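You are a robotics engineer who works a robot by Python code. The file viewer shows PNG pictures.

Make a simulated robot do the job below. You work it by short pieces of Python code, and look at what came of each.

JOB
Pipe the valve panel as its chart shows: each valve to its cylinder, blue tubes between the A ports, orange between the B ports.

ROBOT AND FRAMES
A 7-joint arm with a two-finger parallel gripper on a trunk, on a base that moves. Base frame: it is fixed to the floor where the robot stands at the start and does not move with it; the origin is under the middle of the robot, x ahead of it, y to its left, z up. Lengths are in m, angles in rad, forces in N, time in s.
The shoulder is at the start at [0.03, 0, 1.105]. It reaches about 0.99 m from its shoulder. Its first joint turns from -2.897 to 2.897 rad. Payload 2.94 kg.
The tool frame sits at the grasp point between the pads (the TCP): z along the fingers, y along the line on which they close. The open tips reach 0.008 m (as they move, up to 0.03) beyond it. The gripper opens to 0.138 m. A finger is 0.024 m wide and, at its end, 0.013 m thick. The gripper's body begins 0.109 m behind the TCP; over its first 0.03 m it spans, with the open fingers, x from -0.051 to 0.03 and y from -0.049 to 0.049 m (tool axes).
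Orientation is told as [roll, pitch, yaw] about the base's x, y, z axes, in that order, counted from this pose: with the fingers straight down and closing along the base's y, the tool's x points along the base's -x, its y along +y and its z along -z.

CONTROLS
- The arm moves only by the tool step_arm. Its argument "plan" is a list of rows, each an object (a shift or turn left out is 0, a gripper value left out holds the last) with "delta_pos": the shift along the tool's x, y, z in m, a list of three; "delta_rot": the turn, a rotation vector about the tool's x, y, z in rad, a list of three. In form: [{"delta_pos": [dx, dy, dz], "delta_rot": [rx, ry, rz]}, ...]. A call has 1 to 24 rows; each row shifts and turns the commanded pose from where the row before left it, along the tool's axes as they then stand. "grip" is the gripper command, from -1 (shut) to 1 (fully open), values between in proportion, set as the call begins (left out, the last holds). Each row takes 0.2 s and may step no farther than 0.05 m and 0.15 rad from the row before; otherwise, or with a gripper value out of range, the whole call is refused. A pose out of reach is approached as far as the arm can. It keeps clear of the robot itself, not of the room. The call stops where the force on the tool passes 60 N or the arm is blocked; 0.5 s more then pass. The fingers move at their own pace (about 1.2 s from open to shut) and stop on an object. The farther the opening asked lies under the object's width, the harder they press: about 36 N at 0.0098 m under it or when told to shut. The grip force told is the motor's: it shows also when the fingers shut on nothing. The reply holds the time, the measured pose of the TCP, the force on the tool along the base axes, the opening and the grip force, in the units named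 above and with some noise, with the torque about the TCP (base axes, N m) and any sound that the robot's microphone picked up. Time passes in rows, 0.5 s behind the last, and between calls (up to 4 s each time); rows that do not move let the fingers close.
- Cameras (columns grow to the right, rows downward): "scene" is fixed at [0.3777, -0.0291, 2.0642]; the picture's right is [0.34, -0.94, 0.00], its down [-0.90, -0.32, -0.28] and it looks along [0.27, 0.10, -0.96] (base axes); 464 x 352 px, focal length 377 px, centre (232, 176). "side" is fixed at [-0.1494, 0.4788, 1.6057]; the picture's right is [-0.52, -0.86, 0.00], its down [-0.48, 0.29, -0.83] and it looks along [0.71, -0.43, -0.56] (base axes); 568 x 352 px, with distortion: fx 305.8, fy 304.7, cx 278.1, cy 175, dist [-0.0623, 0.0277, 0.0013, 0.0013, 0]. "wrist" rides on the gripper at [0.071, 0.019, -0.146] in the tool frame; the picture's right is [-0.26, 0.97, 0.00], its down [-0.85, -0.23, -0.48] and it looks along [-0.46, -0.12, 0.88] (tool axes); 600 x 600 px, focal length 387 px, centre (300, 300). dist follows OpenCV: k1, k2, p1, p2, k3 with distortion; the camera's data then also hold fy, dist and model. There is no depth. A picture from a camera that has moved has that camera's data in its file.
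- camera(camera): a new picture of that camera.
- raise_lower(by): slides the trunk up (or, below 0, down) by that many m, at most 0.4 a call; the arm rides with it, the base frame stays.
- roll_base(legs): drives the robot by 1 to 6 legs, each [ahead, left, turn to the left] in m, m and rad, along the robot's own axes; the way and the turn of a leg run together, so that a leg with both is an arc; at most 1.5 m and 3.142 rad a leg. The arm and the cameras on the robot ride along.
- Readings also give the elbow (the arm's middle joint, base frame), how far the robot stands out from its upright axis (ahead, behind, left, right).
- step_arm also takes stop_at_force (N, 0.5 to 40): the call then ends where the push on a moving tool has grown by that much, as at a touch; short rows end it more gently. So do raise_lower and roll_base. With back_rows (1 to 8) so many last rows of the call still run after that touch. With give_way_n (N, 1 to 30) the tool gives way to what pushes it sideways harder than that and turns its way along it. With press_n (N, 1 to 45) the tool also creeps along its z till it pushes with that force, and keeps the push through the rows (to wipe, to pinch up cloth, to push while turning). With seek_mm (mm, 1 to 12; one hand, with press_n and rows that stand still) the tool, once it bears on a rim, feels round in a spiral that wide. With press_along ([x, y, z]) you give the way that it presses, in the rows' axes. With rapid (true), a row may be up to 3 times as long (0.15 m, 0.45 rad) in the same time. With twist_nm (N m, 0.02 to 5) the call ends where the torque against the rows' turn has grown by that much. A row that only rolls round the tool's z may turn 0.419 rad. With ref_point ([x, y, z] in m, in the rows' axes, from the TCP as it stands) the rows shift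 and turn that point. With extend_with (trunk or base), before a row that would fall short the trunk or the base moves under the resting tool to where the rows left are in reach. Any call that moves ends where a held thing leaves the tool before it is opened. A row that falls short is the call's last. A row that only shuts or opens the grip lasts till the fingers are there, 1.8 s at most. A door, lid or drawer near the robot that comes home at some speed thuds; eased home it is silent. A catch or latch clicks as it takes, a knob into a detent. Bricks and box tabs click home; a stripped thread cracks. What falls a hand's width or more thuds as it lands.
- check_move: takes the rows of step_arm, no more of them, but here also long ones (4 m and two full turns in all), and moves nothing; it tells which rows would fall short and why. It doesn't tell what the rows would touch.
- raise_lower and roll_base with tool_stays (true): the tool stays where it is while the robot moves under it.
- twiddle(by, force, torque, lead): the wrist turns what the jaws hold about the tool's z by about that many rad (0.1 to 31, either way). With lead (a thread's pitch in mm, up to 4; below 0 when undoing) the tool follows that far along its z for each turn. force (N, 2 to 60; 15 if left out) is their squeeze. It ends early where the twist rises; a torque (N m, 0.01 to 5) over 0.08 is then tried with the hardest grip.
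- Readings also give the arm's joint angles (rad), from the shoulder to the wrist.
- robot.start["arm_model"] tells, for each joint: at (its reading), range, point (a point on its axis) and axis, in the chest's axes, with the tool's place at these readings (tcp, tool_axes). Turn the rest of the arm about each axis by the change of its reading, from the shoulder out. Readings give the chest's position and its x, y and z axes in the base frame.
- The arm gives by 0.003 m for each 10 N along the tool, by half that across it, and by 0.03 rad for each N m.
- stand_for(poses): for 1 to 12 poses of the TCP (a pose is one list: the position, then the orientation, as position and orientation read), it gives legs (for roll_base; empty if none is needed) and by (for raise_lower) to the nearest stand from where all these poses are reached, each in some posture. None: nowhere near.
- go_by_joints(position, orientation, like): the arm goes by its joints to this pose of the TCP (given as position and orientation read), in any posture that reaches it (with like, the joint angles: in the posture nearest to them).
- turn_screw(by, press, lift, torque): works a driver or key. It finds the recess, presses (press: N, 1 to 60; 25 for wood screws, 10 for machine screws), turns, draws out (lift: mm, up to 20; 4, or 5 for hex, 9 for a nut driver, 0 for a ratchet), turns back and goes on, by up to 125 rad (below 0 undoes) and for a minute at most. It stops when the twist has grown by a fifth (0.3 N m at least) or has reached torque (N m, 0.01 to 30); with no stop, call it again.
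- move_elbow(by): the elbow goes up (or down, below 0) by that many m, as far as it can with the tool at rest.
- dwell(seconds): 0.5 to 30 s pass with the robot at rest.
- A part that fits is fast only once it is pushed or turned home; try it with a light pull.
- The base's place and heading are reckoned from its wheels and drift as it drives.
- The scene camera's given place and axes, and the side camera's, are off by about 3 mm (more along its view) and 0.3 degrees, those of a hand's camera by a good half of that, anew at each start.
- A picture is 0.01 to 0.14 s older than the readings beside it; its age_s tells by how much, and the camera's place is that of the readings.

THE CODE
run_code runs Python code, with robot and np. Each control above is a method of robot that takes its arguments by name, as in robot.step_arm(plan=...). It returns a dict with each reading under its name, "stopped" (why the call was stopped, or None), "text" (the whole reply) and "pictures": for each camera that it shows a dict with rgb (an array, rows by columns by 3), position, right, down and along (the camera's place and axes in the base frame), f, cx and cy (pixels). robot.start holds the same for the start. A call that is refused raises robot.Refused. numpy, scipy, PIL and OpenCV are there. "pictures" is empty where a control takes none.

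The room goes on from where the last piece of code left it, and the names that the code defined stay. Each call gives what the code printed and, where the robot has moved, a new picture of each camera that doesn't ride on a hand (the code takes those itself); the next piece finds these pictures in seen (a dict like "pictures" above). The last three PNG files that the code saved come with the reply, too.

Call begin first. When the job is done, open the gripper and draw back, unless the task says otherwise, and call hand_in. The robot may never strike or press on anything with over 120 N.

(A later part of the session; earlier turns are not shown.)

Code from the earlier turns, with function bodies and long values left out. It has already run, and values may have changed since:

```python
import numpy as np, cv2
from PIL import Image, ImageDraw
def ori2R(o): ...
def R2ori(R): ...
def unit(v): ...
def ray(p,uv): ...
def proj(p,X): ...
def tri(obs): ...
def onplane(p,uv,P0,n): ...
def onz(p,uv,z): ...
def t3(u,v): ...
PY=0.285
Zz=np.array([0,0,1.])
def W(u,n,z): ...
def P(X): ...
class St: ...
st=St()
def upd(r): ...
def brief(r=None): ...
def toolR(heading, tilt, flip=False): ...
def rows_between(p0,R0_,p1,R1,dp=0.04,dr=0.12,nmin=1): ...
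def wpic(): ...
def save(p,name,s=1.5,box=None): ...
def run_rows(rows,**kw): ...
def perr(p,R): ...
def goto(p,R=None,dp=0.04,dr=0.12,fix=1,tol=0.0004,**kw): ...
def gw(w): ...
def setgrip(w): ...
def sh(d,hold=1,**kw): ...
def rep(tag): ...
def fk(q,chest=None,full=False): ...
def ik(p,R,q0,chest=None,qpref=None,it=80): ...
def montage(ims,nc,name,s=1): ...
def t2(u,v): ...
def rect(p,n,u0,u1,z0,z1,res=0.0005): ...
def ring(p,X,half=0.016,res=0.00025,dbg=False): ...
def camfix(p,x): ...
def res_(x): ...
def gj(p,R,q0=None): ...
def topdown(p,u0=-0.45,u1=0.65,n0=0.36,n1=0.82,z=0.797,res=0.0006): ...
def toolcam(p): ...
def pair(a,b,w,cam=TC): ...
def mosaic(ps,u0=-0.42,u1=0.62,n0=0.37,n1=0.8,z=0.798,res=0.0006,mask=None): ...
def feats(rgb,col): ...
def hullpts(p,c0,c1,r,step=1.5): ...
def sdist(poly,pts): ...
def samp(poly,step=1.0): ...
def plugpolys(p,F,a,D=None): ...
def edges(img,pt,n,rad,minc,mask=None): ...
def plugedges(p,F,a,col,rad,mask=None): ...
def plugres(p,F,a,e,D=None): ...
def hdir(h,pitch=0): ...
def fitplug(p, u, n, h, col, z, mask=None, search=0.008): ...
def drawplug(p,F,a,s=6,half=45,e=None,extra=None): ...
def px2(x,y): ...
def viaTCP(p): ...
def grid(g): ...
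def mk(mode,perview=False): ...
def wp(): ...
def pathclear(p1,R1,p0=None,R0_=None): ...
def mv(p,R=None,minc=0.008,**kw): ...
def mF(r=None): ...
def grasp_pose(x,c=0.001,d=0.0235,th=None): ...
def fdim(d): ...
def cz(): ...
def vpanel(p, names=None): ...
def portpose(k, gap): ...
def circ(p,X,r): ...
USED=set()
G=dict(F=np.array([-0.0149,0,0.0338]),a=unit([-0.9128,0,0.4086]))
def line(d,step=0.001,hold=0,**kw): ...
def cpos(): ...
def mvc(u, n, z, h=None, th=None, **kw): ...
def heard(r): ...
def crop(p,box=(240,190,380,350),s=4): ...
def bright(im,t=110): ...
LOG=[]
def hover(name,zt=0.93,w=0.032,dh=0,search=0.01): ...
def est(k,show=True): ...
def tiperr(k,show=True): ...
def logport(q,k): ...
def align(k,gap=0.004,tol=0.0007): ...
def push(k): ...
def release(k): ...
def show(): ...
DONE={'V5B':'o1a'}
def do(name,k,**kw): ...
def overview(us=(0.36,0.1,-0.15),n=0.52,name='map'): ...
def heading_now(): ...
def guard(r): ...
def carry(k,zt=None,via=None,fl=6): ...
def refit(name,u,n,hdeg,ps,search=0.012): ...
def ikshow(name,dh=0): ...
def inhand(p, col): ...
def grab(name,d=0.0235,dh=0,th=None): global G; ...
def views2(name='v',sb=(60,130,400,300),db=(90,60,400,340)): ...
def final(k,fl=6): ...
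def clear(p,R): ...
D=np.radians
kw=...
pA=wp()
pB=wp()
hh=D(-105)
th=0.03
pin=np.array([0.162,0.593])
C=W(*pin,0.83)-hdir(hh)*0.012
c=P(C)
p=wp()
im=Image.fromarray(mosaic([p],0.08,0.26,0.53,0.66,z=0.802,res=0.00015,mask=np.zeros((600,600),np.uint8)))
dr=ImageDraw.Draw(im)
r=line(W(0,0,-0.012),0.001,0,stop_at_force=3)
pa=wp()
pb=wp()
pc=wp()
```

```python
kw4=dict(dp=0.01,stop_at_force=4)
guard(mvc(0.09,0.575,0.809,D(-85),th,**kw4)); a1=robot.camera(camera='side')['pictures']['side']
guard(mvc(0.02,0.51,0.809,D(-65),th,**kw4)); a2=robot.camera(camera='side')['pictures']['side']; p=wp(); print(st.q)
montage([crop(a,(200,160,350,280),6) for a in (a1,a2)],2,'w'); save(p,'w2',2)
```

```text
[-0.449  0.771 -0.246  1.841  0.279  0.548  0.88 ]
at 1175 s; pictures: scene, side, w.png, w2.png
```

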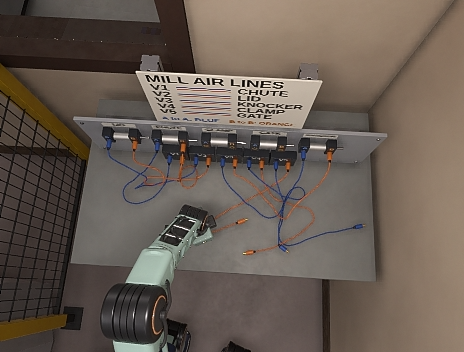

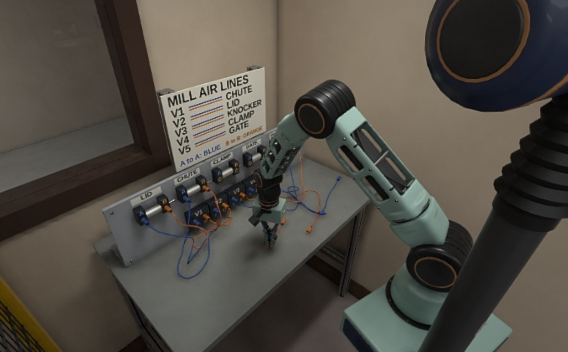

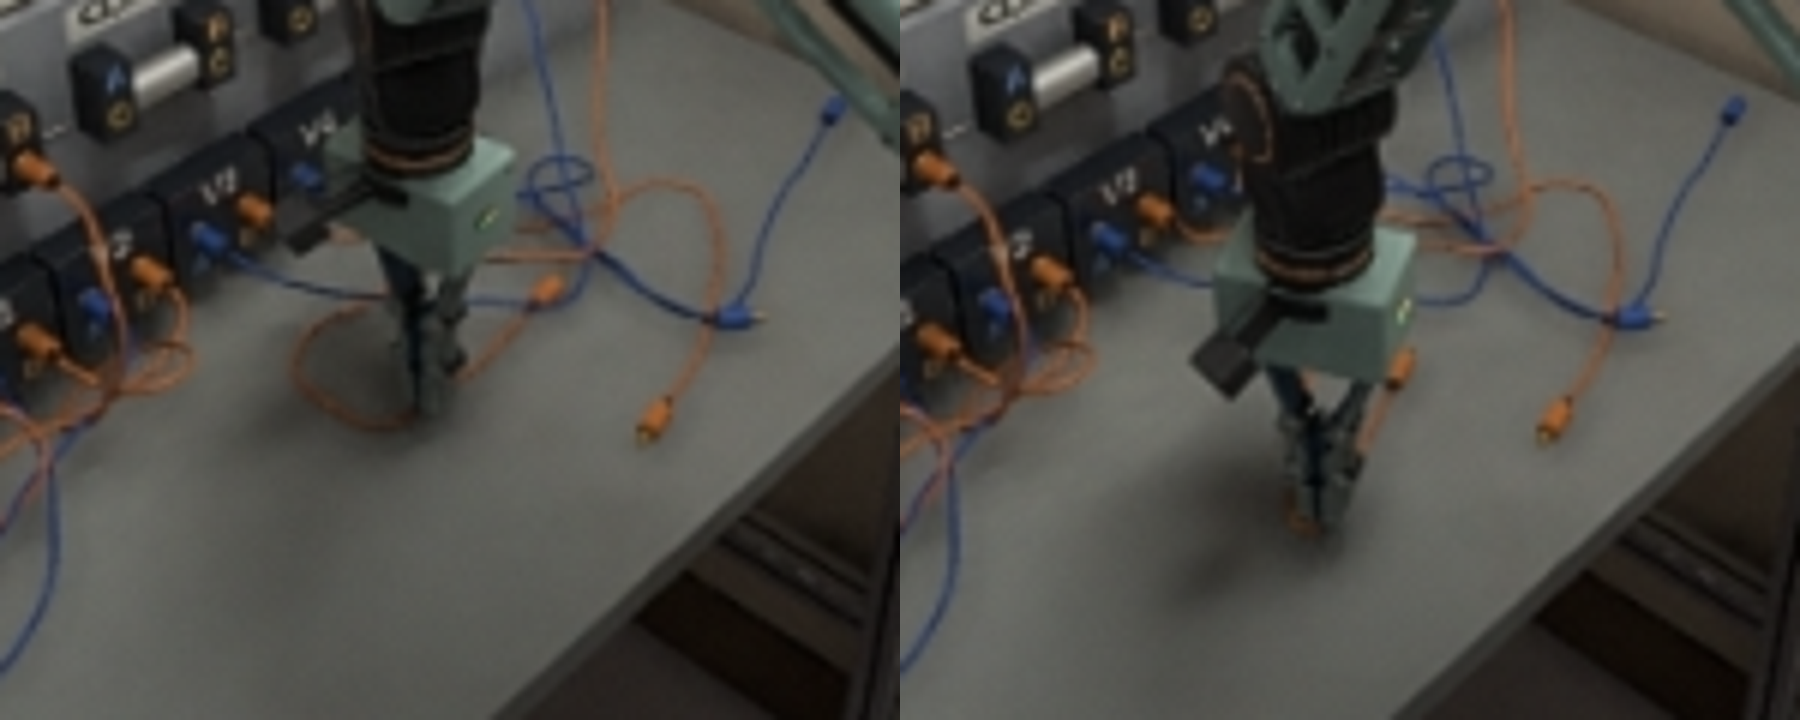

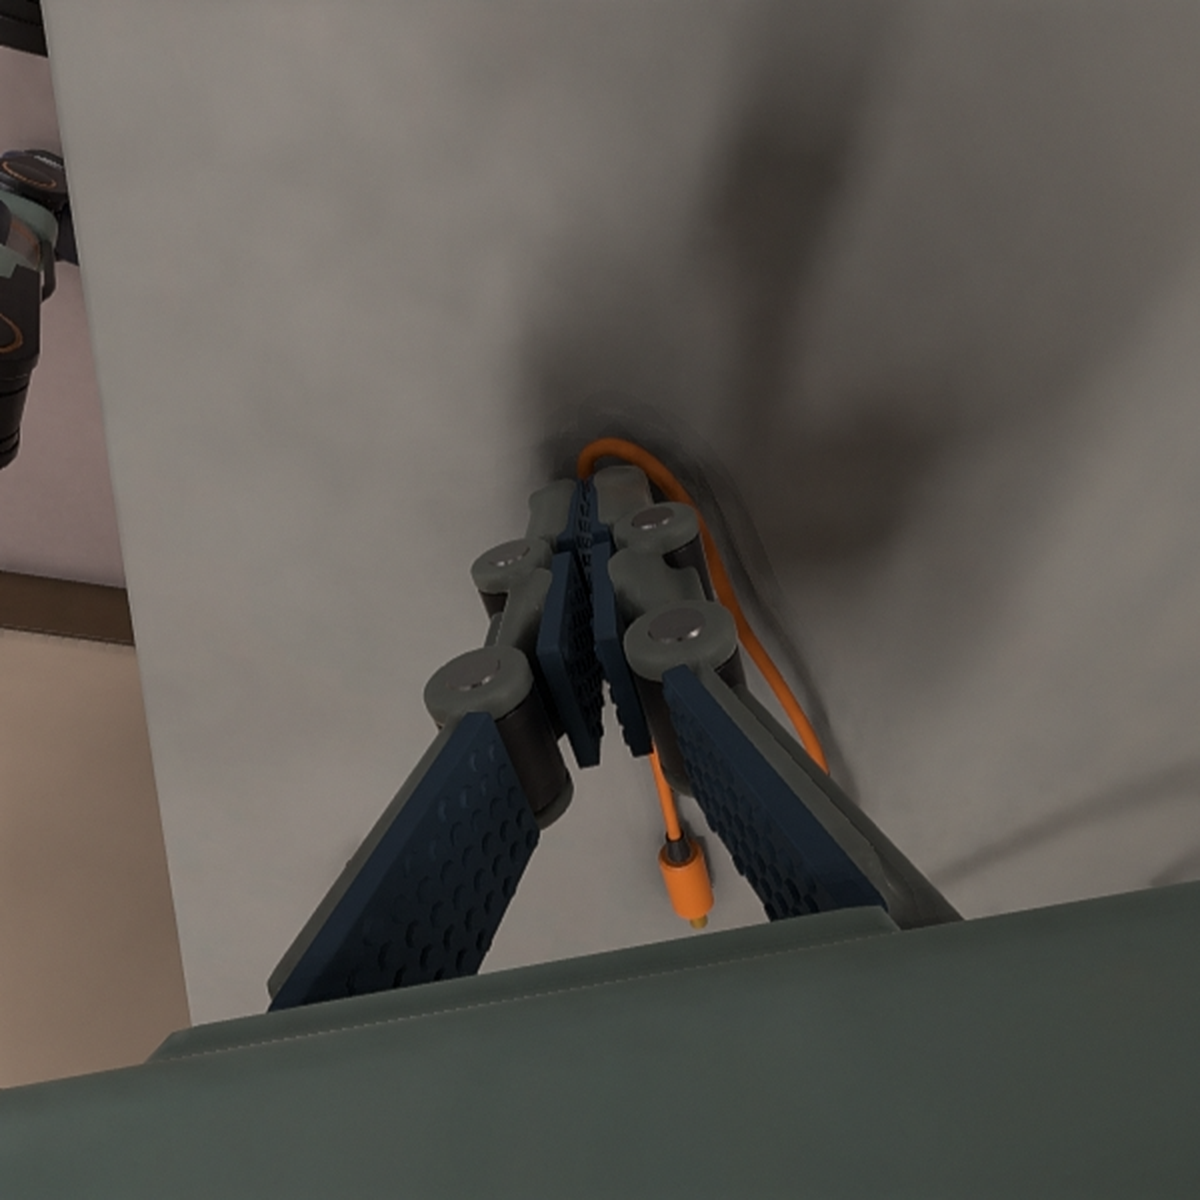

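```python
line(Zz*-0.005,0.002,1); setgrip(0.012); line(Zz*0.05,0.01,1)
ov=overview((0.1,0.36)); print(st.q)
```

```text
[ 0.159  0.822 -0.298  1.031  0.143  1.41  -0.691]
at 1186 s; pictures: scene, side, map.png
```

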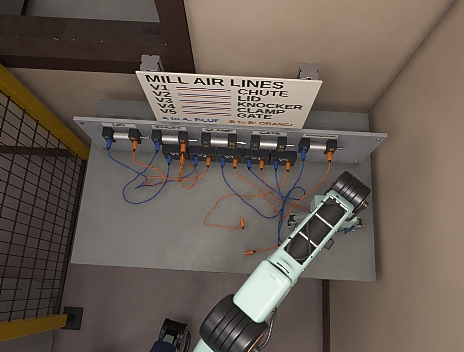

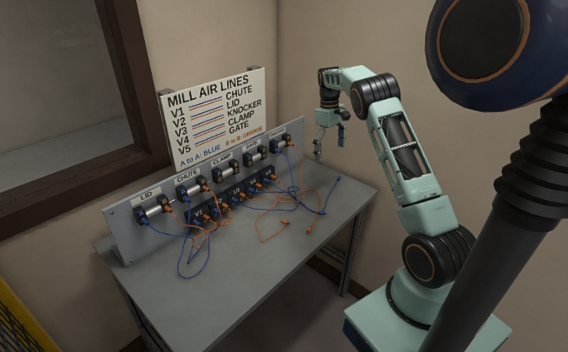

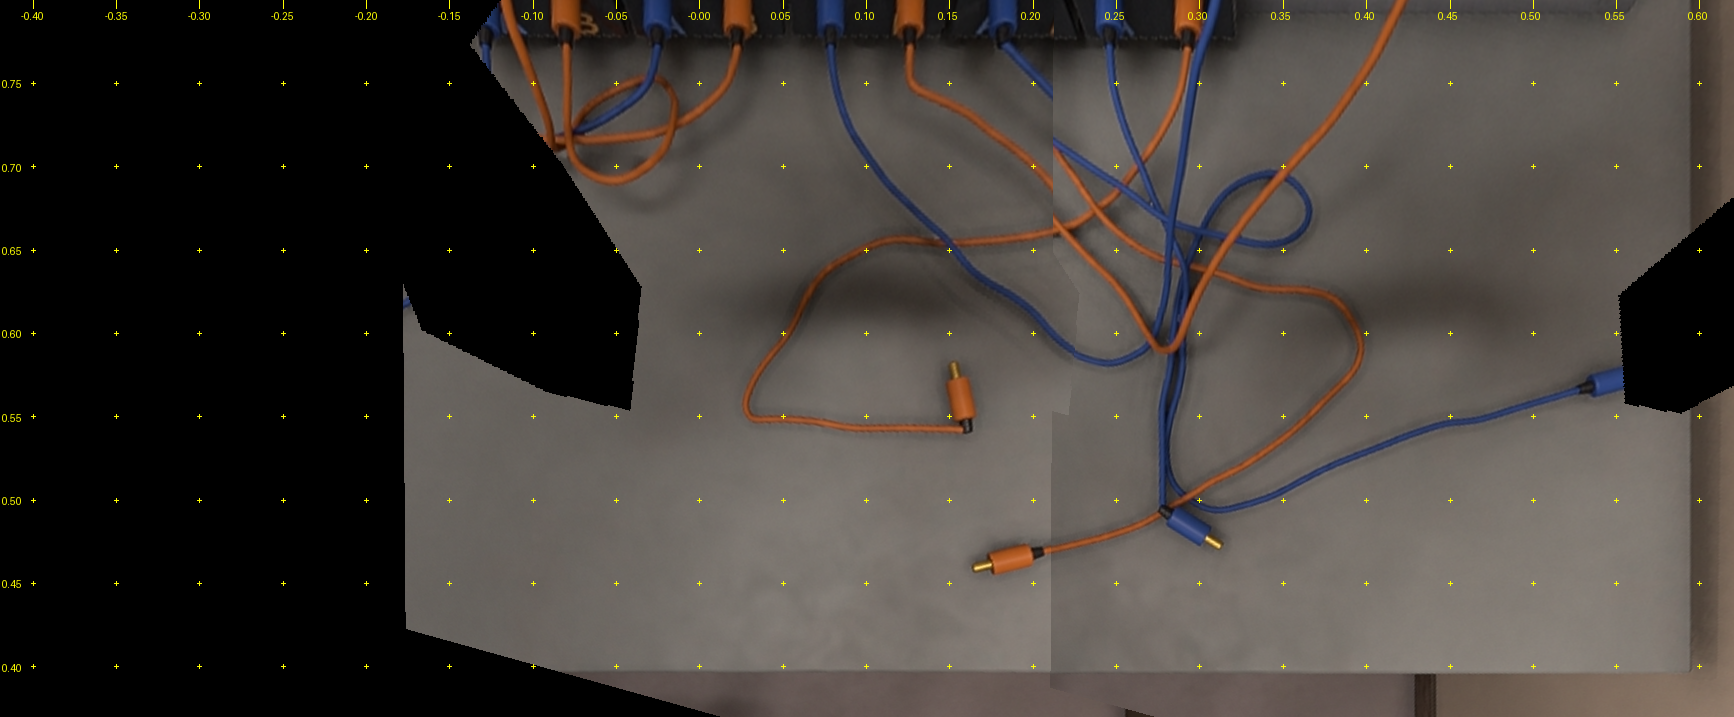

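```python
refit('o1b',0.157,0.561,8,ov)
mv(W(0.2,0.55,1.02),toolR(PY,0.1))
upd(robot.raise_lower(by=-0.13,tool_stays=True)); print(st.last['chest position'],st.q)
TH=0.42; ikshow('o1b')
try:
    hover('o1b',zt=0.97); grab('o1b',d=0.0225)
    guard(mvc(0.21,0.55,0.87,0,**kw)); guard(mvc(0.25,0.59,0.97,0,**kw))
    upd(robot.raise_lower(by=0.11,tool_stays=True)); print(st.last['chest position'],st.q)
    final('GATEB',5)
finally: show()
views2()
```

```text
o1b [0.1556 0.5586] 11.9 rms 0.31
[-0.0004, 0.0005, 1.025] [-0.11   0.443 -0.281  1.354  0.175  1.269 -0.468]
o1b {'panel': 0.19, 'wall': 0.366, 'fence': 0.527, 'table': 0.062, 'plugs': 0.169}
   [-0.37  0.56 -0.6   1.98  1.1   0.6  -1.5 ] 0.0
   [ 0.12  0.48  0.    1.98  0.63  0.41 -1.15] 0.0
   [ 0.6   0.55  0.59  1.98 -0.17  0.35 -0.47] 0.0
clear at grasp {'panel': 0.19, 'wall': 0.366, 'fence': 0.527, 'table': 0.062, 'plugs': 0.169} hover {'panel': 0.203, 'wall': 0.366, 'fence': 0.527, 'table': 0.097, 'plugs': 0.172}
hover fit [0.1572 0.5583 0.2087] moved [ 1.6 -0.3  0.1] rms 0.36 87 21 q [ 0.096  0.408 -0.031  1.962  0.569  0.489 -1.079]
  along -2.4 side 2.7 height 8.0 yaw -0.4 F [-0.1  0.  -0.1]
  along 0.2 side 1.1 height 2.5 yaw -1.6 F [0.7 1.2 2.6]
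  along 0.8 side -0.2 height 3.6 yaw -1.5 F [0.7 0.1 3.9]
  along 0.5 side -0.2 height 3.6 yaw -1.4 F [ 1.  -0.3  3.7]
  along -0.6 side 0.6 height 2.9 yaw -1.2 F [ 0.6 -0.2  4.2]
  along -0.6 side 0.7 height 2.9 yaw -1.3 F [ 1.1 -0.1  4.2]
held 0.0131 0.0131 [-0.0097  0.      0.0331] [-0.9113  0.      0.4118] slide -0.8 mm (score 41)
[0.0008, 0.0004, 1.1309] [ 0.066  0.531 -0.183  1.672  0.494  0.627 -0.853]
at GATEB q [ 0.01   0.86  -0.213  1.086  0.436  0.845 -0.632] {'panel': 0.064, 'wall': 0.287, 'fence': 0.628, 'table': 0.232, 'plugs': 0.05} F [0.1 0.3 0.2]
at 1224 s; pictures: scene, side, log.png, v1.png, v2.png
```

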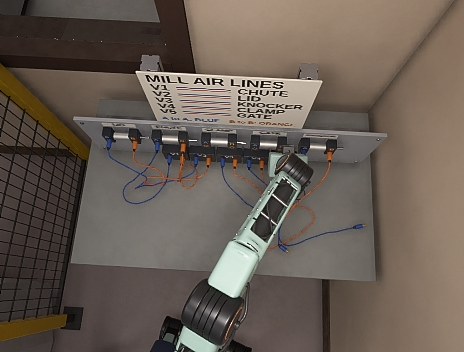

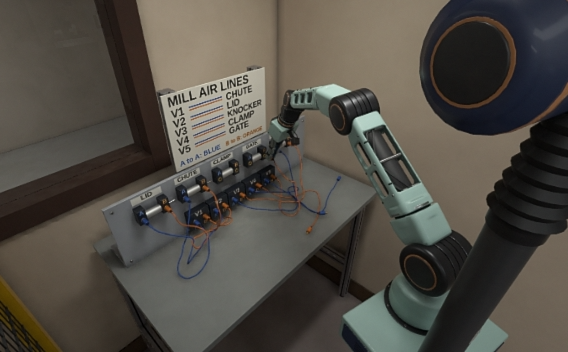

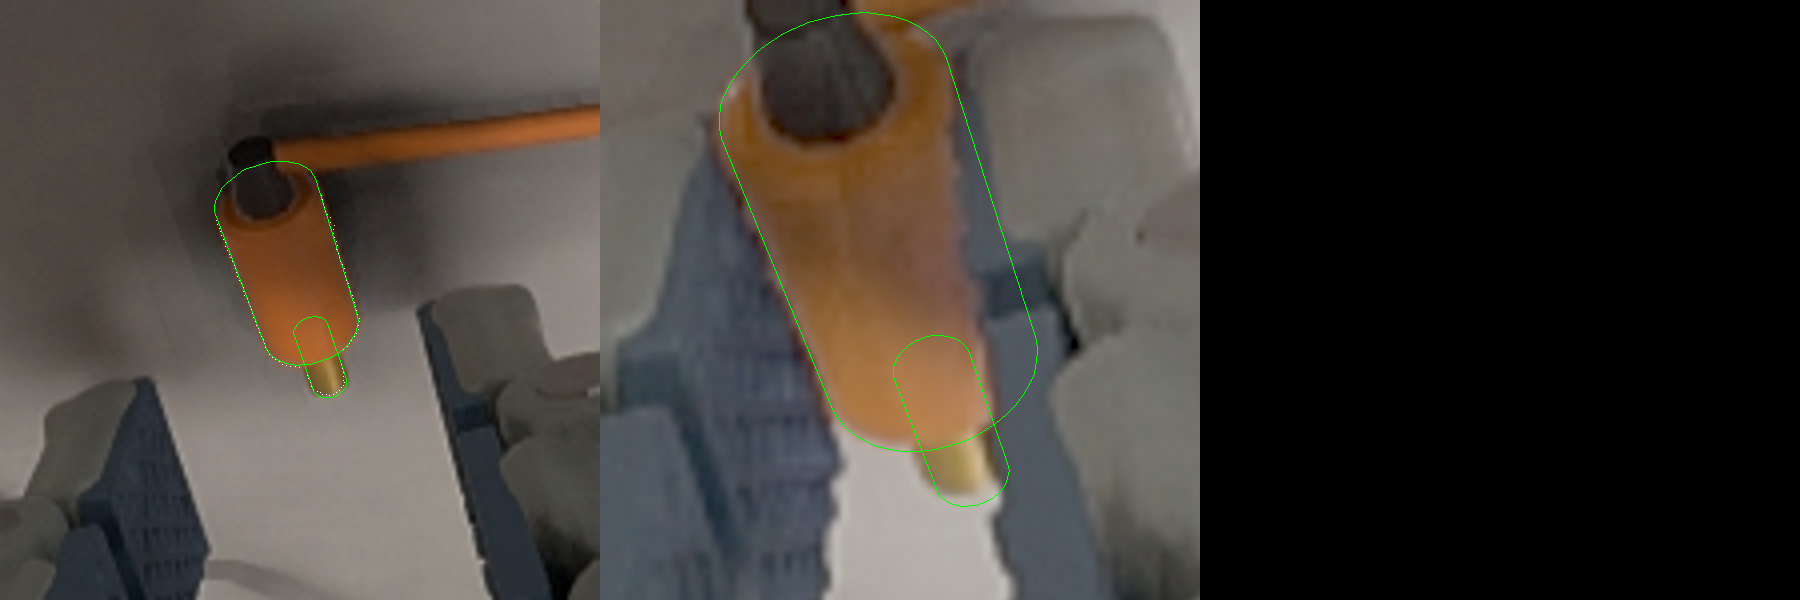

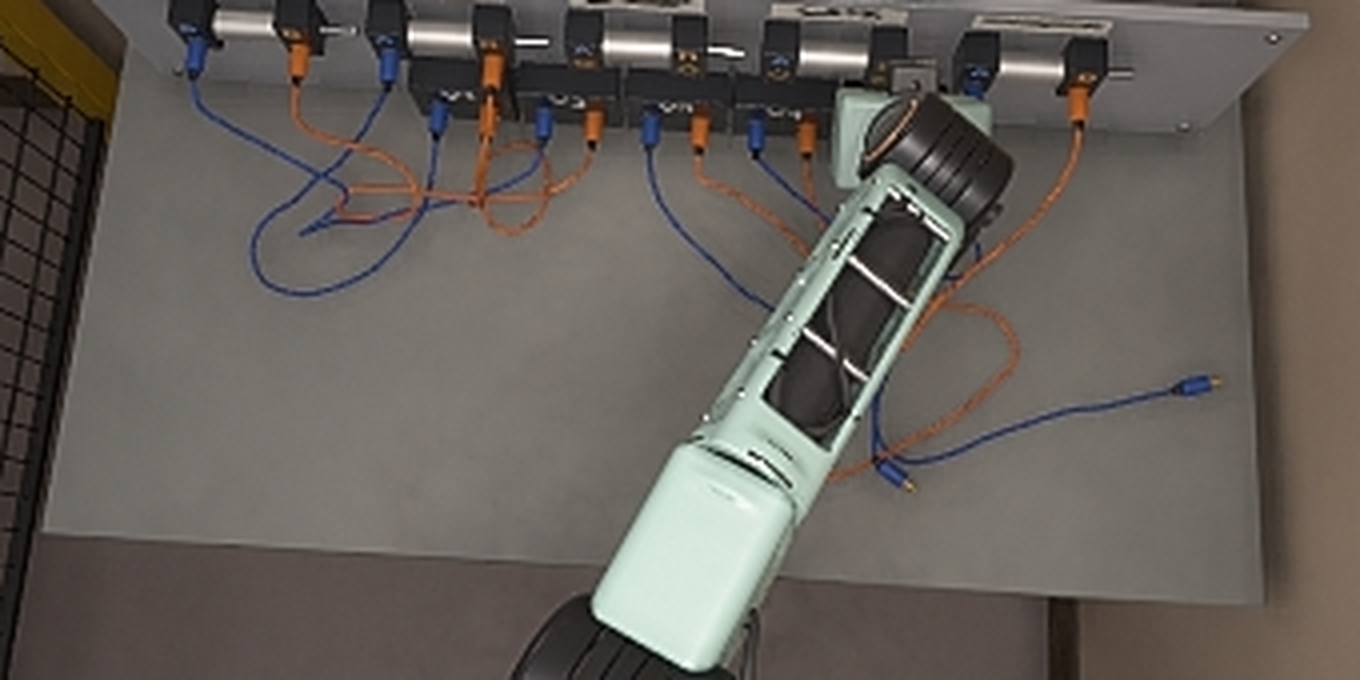

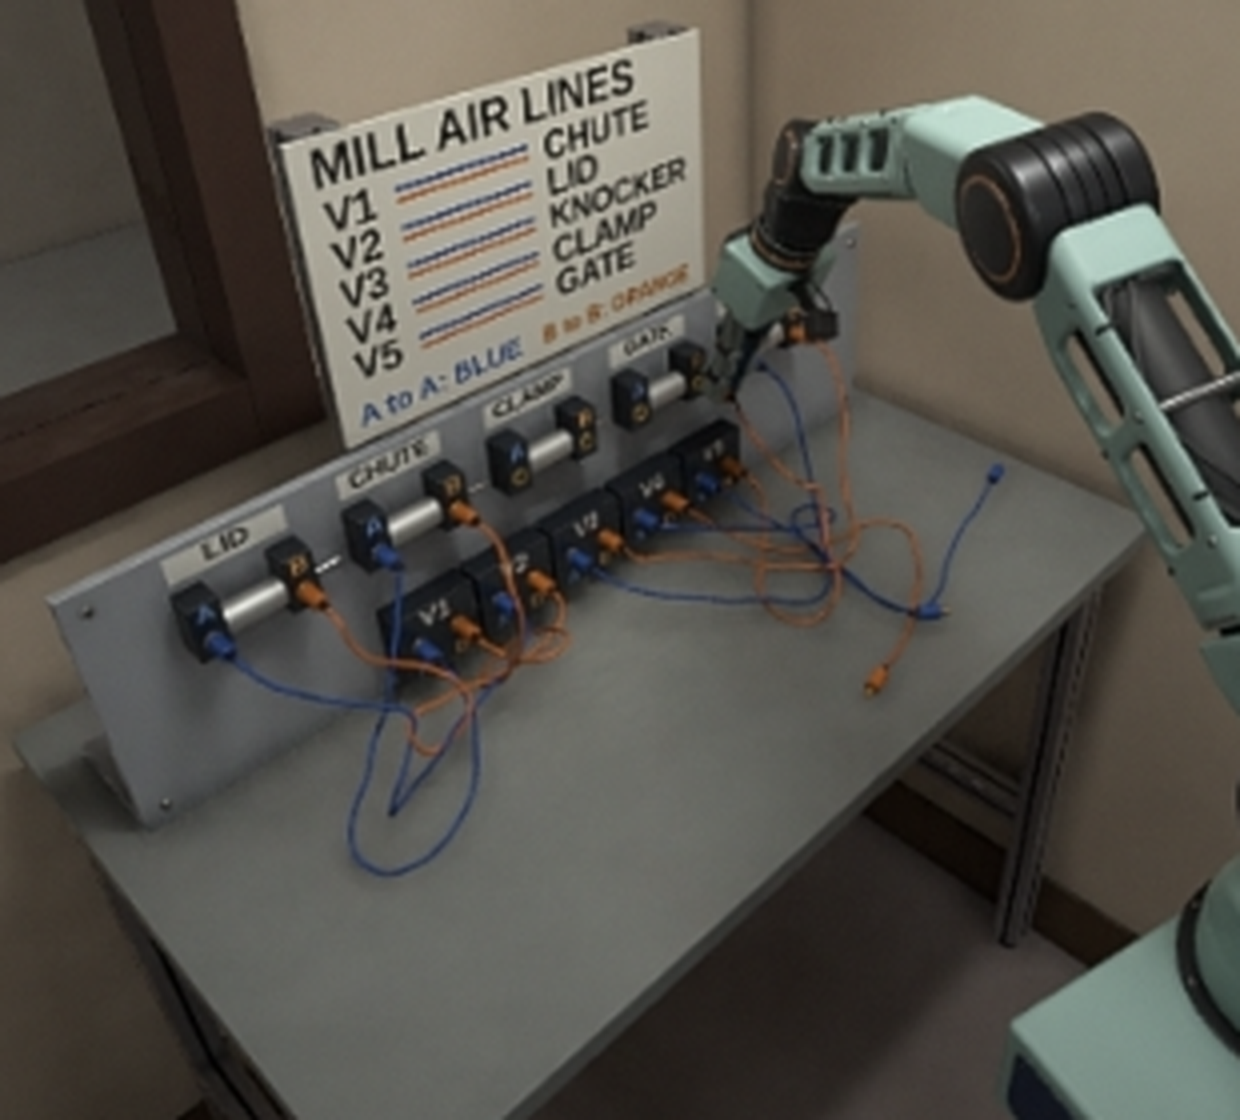

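```python
G['F']=G['F']-0.0007*np.array([-G['a'][2],0,G['a'][0]])
try:
    align('GATEB'); push('GATEB'); release('GATEB')
finally: show()
ov=overview((0.15,0.36)); print(st.q)
```

```text
tip tcp [ 2.4 -8.1 -0.6] vis [ 0.2 -6.1 -1.1] 1 rings; F [0.1 0.3 0.2] w 0.0131 []
 tip tcp [ 2.1 -4.5  0.3] vis [ 1.4 -4.6  1. ] 1 rings; F [-0.3 -0.1  0.4] w 0.0131 []
 tip tcp [ 0.8 -5.8  1.3] vis [ 0.4 -5.   1.1] 1 rings; F [ 0.1 -0.2  0. ] w 0.0131 []
 tip tcp [ 0.2 -4.7  0.7] vis [ 0.3 -3.8  1. ] 1 rings; F [-0.1  0.2 -0.4] w 0.0131 []
 tip tcp [-0.5 -4.6  0.4] vis [ 0.5 -4.2  0.2] 1 rings; F [ 0.1 -0.1 -0.2] w 0.0131 []
 tip tcp [0.7 6.4 0.3] vis [ 0.4  6.3 -0.4] 1 rings; F [-1.8 -3.7  0.5] w 0.0131 []
 tip tcp [ 0.7  5.9 -1.4] vis [ 0.5  6.6 -0.2] 1 rings; F [-1.8 -5.6 -1.2] w 0.0126 []
 tip tcp [-0.1  8.6 -1. ] vis [ 0.5  7.3 -0.1] 1 rings; F [-2.  -8.   0.3] w 0.0126 []
 tip tcp [ 1.3  8.7 -2.1] vis [ 0.3  8.7 -0.9] 1 rings; F [ -2.2 -10.6   0.3] w 0.0126 []
 tip tcp [ 0.2 11.1 -0.6] vis [ 0.4 11.8 -0.7] 1 rings; F [-3.1 -9.   0.7] w 0.0126 ['heard: snap']
 tip tcp [ 0.3 11.2 -0.6] vis [ 0.4 11.9 -0.7] 1 rings; F [ -2.  -10.    1.2] w 0.0126 []
 tip tcp [ 0.3 11.1 -0.7] vis [ 0.8 10.8  0.2] 1 rings; F [ -4.2 -15.4   1.1] w 0.0126 []
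 tip tcp [ 0.2 11.2 -0.5] vis [-0.2 13.2 -1.7] 1 rings; F [-2.  -1.4 -1.1] w 0.0126 []
 tip tcp [ 0.2 11.2 -0.5] vis [-0.2 13.2 -1.7] 1 rings; F [-2.1  1.4 -2.4] w 0.0126 []
 tip tcp [ 0.1 11.1 -0.6] vis [ 0.6 11.3  0.1] 1 rings; F [-2.4  3.4 -2.2] w 0.0126 []
Traceback (most recent call last):
  File "code64", line 4, in <module>
    align('GATEB'); push('GATEB'); release('GATEB')
                                   ~~~~~~~^^^^^^^^^
Exception: came out
at 1241 s; pictures: scene, side, log.png
```

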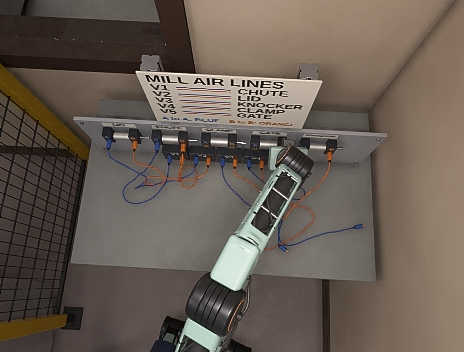

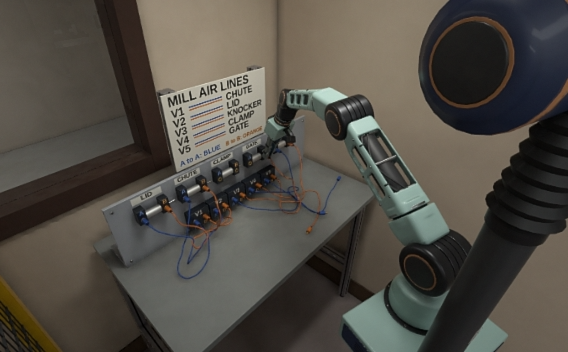

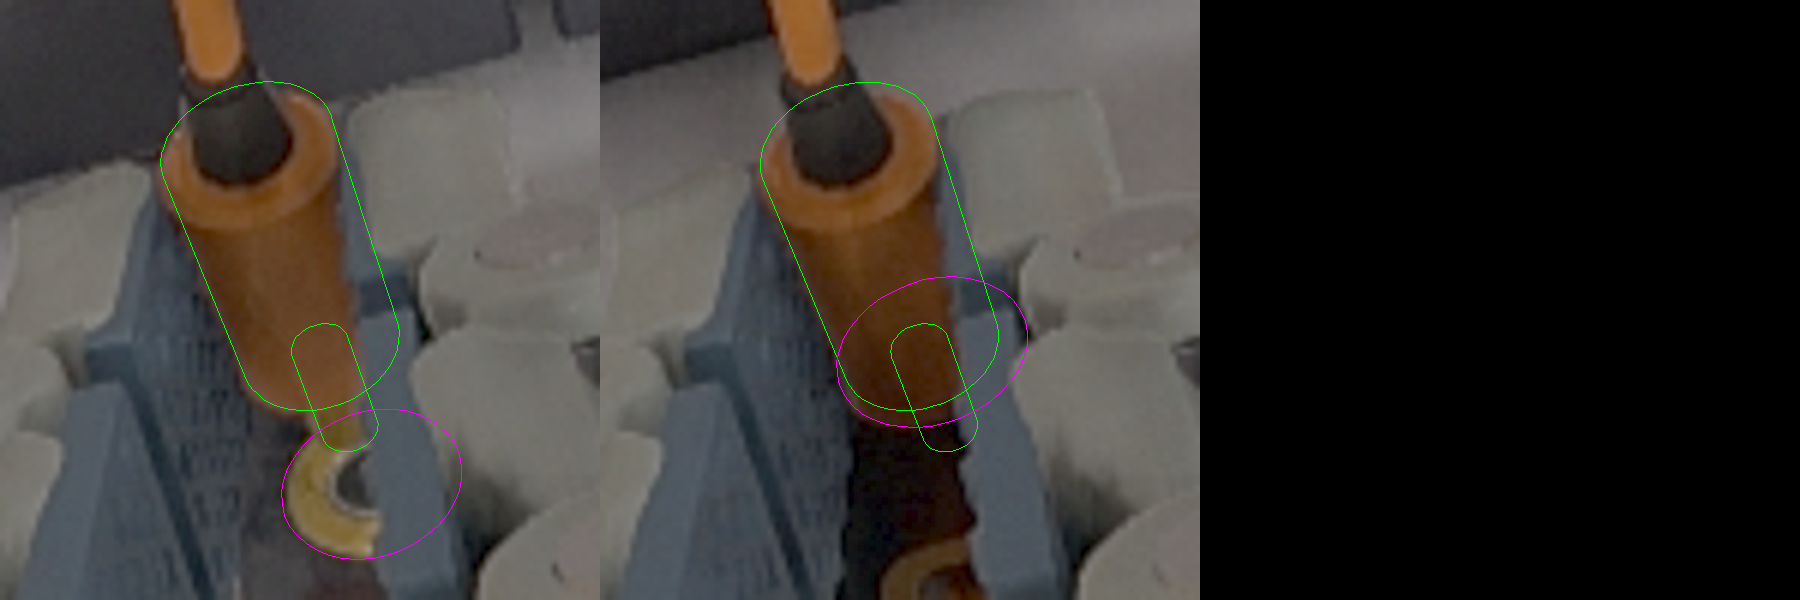

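```python
def release(k):
    line(W(0,mF()[1]*0.00042,0),0.002,3); e0,t0,_=tiperr(k)
    for i in range(8):
        if mF()[1]>4: break
        line(W(0,-0.0015,0),0.0015,3); ev,et,q=tiperr(k)
    else: raise Exception('no pull felt')
    ev,et,_=tiperr(k,False); pull=mF()[1]
    if et[1]<t0[1]-0.0018 and ev[1]<e0[1]-0.001: raise Exception('came out')
    line(W(0,pull*0.00035,0),0.002,2); setgrip(0.027); USED.add(k); DONE[k]=G['name']
    line(W(0,-0.012,0.03),0.01,1); line(W(0,-0.05,0.02),0.02,2)
    p=wp(); LOG.append(bright(crop(p,(235,200,385,350)))); print('DONE',k,G['name'],'pull',pull.round(1))
try:
    for i in range(8):
        line(W(0,0.002,0),0.001,3); tiperr('GATEB')
        if mF()[1]<-15: break
    release('GATEB')
finally: show()
ov=overview((0.15,0.36)); print(st.q)
```

```text
tip tcp [ 0.2 11.2 -0.5] vis [ 0.2 12.2 -0.8] 1 rings; F [-2.5 -1.5 -0.8] w 0.0126 []
 tip tcp [ 0.3 11.3 -0.4] vis [ 0.5 11.4 -0.3] 1 rings; F [-2.3 -3.1 -0.5] w 0.0126 []
 tip tcp [ 0.2 11.1 -0.7] vis [ 0.3 11.9 -0.8] 1 rings; F [-2.1 -8.   0.8] w 0.0126 []
 tip tcp [ 0.2 11.2 -0.7] vis [ 0.4 11.6 -0.5] 1 rings; F [ -3.8 -13.7   0.5] w 0.0126 []
 tip tcp [ 0.2 11.1 -0.7] vis [ 0.1 12.4 -1.4] 1 rings; F [ -5.1 -17.1   1. ] w 0.0126 []
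 tip tcp [ 0.3 11.2 -0.5] vis [-0.  12.8 -1.5] 1 rings; F [-2.8 -2.8 -0.4] w 0.0126 []
 tip tcp [ 0.2 11.2 -0.5] vis [ 0.6 11.4 -0.1] 1 rings; F [-2.1  1.3 -0.5] w 0.0126 []
 tip tcp [ 0.3 11.2 -0.5] vis [ 0.4 11.7 -0.7] 1 rings; F [-0.9  3.5 -1.2] w 0.0126 []
 tip tcp [ 0.  11.5 -0.2] vis [ 0.3 11.9 -0.5] 1 rings; F [-0.8  7.6 -1.2] w 0.0126 []
DONE GATEB o1b pull 7.6
[ 0.154  0.824 -0.34   0.96   0.173  1.482 -0.709]
at 1261 s; pictures: scene, side, log.png, map.png
```

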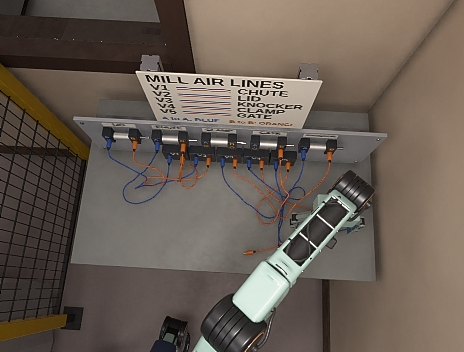

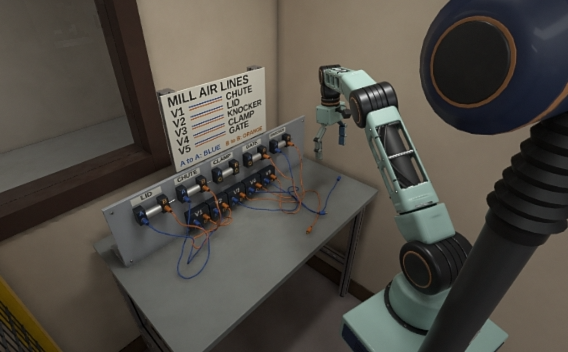

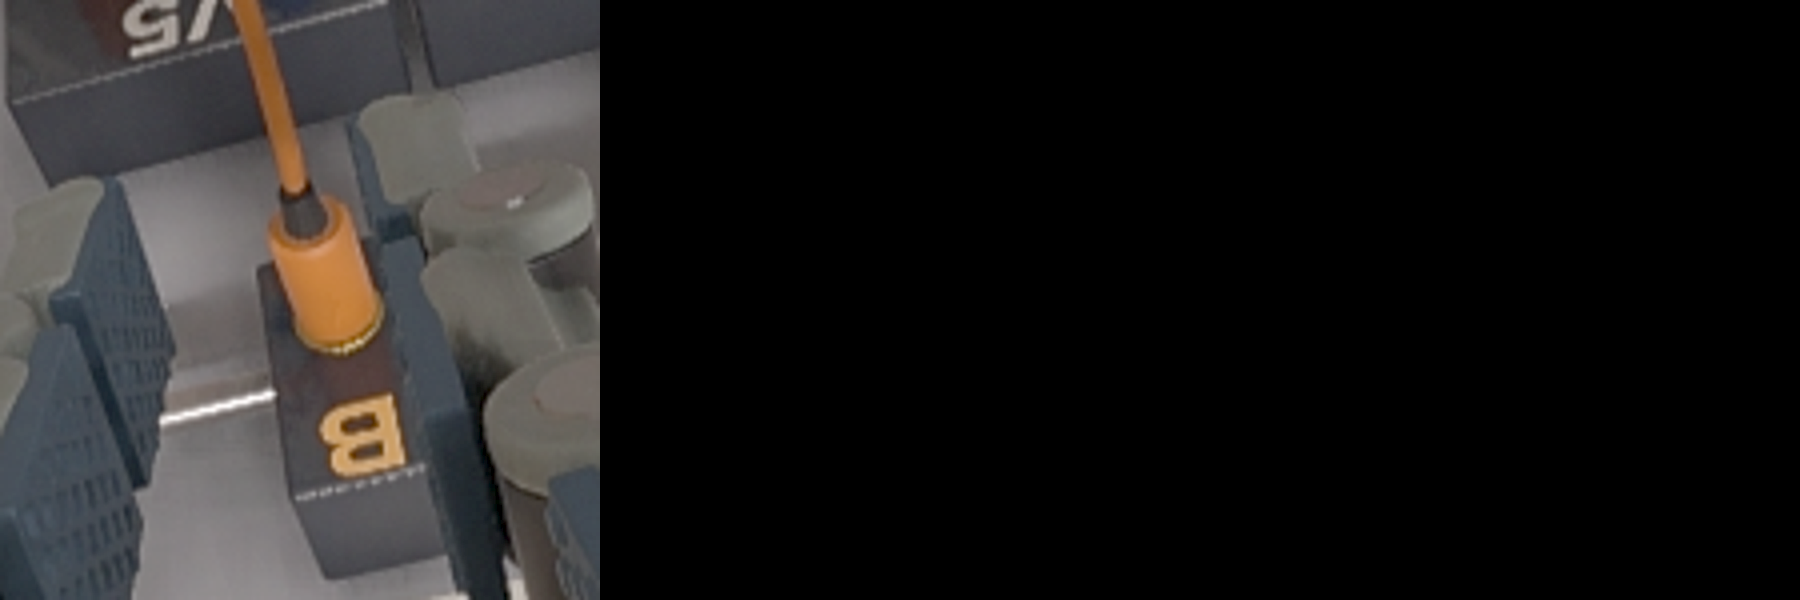

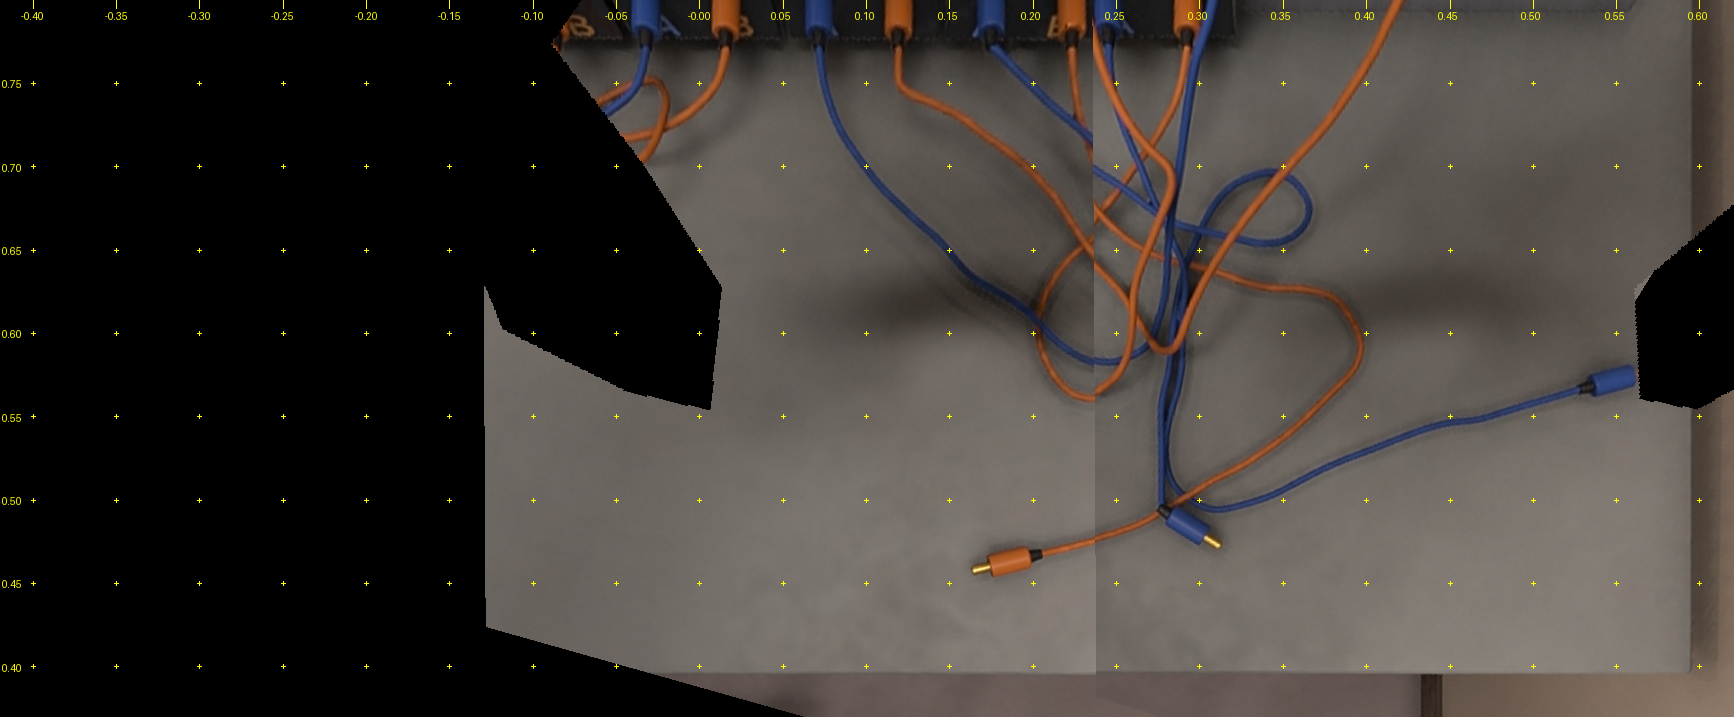

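```python
import inspect
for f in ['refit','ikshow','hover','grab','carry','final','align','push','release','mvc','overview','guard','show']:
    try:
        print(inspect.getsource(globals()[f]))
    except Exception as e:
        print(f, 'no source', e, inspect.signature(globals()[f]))
print(TH, USED, DONE)
ov=overview((0.15,0.36))
```

```text
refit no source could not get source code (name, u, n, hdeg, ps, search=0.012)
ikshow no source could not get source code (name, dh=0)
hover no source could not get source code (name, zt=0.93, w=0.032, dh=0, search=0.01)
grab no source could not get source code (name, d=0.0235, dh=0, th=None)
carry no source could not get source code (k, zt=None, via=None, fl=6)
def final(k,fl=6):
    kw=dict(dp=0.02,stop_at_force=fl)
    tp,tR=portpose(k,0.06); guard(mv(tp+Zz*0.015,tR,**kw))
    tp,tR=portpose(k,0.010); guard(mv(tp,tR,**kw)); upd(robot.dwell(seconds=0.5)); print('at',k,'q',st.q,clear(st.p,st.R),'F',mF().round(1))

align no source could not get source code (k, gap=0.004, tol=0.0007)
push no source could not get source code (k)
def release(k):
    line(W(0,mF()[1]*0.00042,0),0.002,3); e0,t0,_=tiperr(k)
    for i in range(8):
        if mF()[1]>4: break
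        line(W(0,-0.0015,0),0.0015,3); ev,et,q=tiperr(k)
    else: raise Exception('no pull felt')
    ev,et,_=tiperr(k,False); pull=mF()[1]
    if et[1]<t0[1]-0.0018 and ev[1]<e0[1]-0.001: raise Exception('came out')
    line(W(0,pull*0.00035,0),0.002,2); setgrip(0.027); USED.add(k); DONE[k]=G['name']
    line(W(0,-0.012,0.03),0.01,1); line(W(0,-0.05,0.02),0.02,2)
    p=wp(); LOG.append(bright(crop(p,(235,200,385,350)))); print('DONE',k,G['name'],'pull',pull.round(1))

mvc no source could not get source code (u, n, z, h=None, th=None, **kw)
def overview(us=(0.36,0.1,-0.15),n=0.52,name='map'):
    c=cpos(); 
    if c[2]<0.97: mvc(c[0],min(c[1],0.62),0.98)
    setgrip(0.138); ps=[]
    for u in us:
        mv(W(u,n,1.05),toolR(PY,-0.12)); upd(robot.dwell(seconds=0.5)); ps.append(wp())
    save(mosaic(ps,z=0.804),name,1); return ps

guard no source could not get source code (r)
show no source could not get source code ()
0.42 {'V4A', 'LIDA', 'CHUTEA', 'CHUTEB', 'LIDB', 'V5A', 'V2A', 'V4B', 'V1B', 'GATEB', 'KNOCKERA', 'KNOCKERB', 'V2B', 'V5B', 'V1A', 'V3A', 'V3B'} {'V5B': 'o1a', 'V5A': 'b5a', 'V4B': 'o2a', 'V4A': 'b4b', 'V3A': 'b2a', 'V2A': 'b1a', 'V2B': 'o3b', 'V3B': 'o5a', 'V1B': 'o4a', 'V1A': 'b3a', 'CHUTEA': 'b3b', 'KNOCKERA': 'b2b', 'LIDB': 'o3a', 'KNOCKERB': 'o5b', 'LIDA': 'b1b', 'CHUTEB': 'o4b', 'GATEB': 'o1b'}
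at 1266 s; pictures: scene, side, map.png
```

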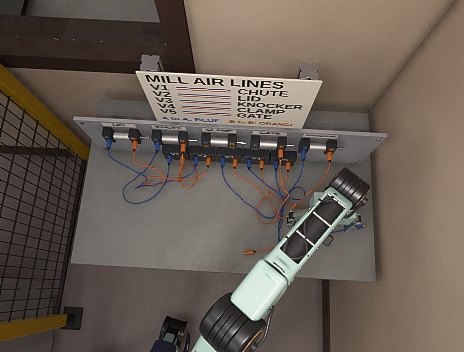

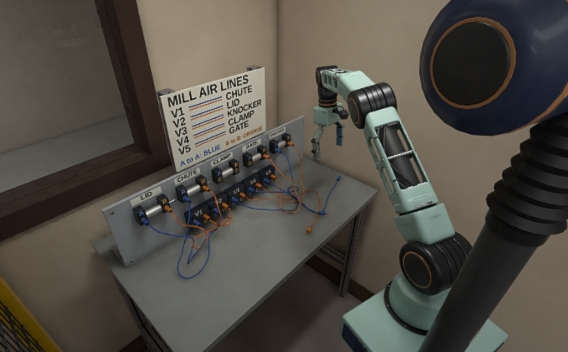

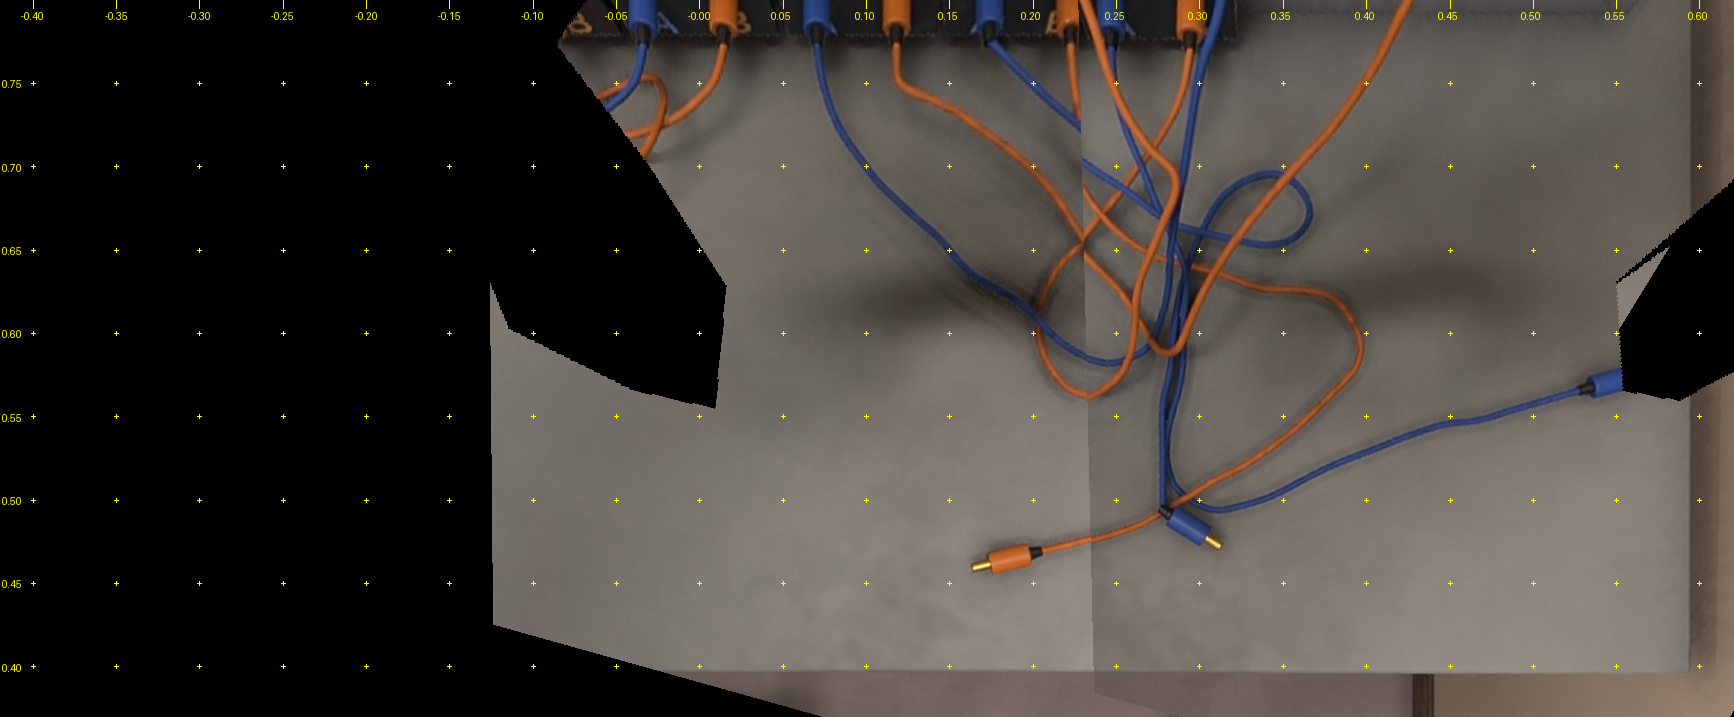

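```python
refit('o2b',0.186,0.464,103,ov); ikshow('o2b')
try:
    hover('o2b',zt=0.97)
finally: show()
print(st.q, cpos())
```

```text
o2b [0.1857 0.4645] 103.8 rms 0.40
o2b {'panel': 0.221, 'wall': 0.216, 'fence': 0.59, 'table': 0.062, 'plugs': 0.183}
   [-0.12  1.   -0.6   1.56  0.83  1.22 -2.93] 0.0
   [ 0.28  0.9   0.    1.56  0.34  1.03 -2.6 ] 0.0
   [ 0.69  1.    0.6   1.56 -0.24  1.01 -2.19] 0.0
clear at grasp {'panel': 0.221, 'wall': 0.216, 'fence': 0.59, 'table': 0.062, 'plugs': 0.183} hover {'panel': 0.228, 'wall': 0.216, 'fence': 0.59, 'table': 0.097, 'plugs': 0.189}
hover fit [0.1845 0.465  1.8059] moved [-1.3  0.6 -0.4] rms 0.45 102 21 q [ 0.408  0.836  0.18   1.566  0.18   1.056 -2.484]
[ 0.408  0.836  0.18   1.566  0.18   1.056 -2.484] [0.1979 0.4667 0.8371]
at 1273 s; pictures: scene, side, log.png
```

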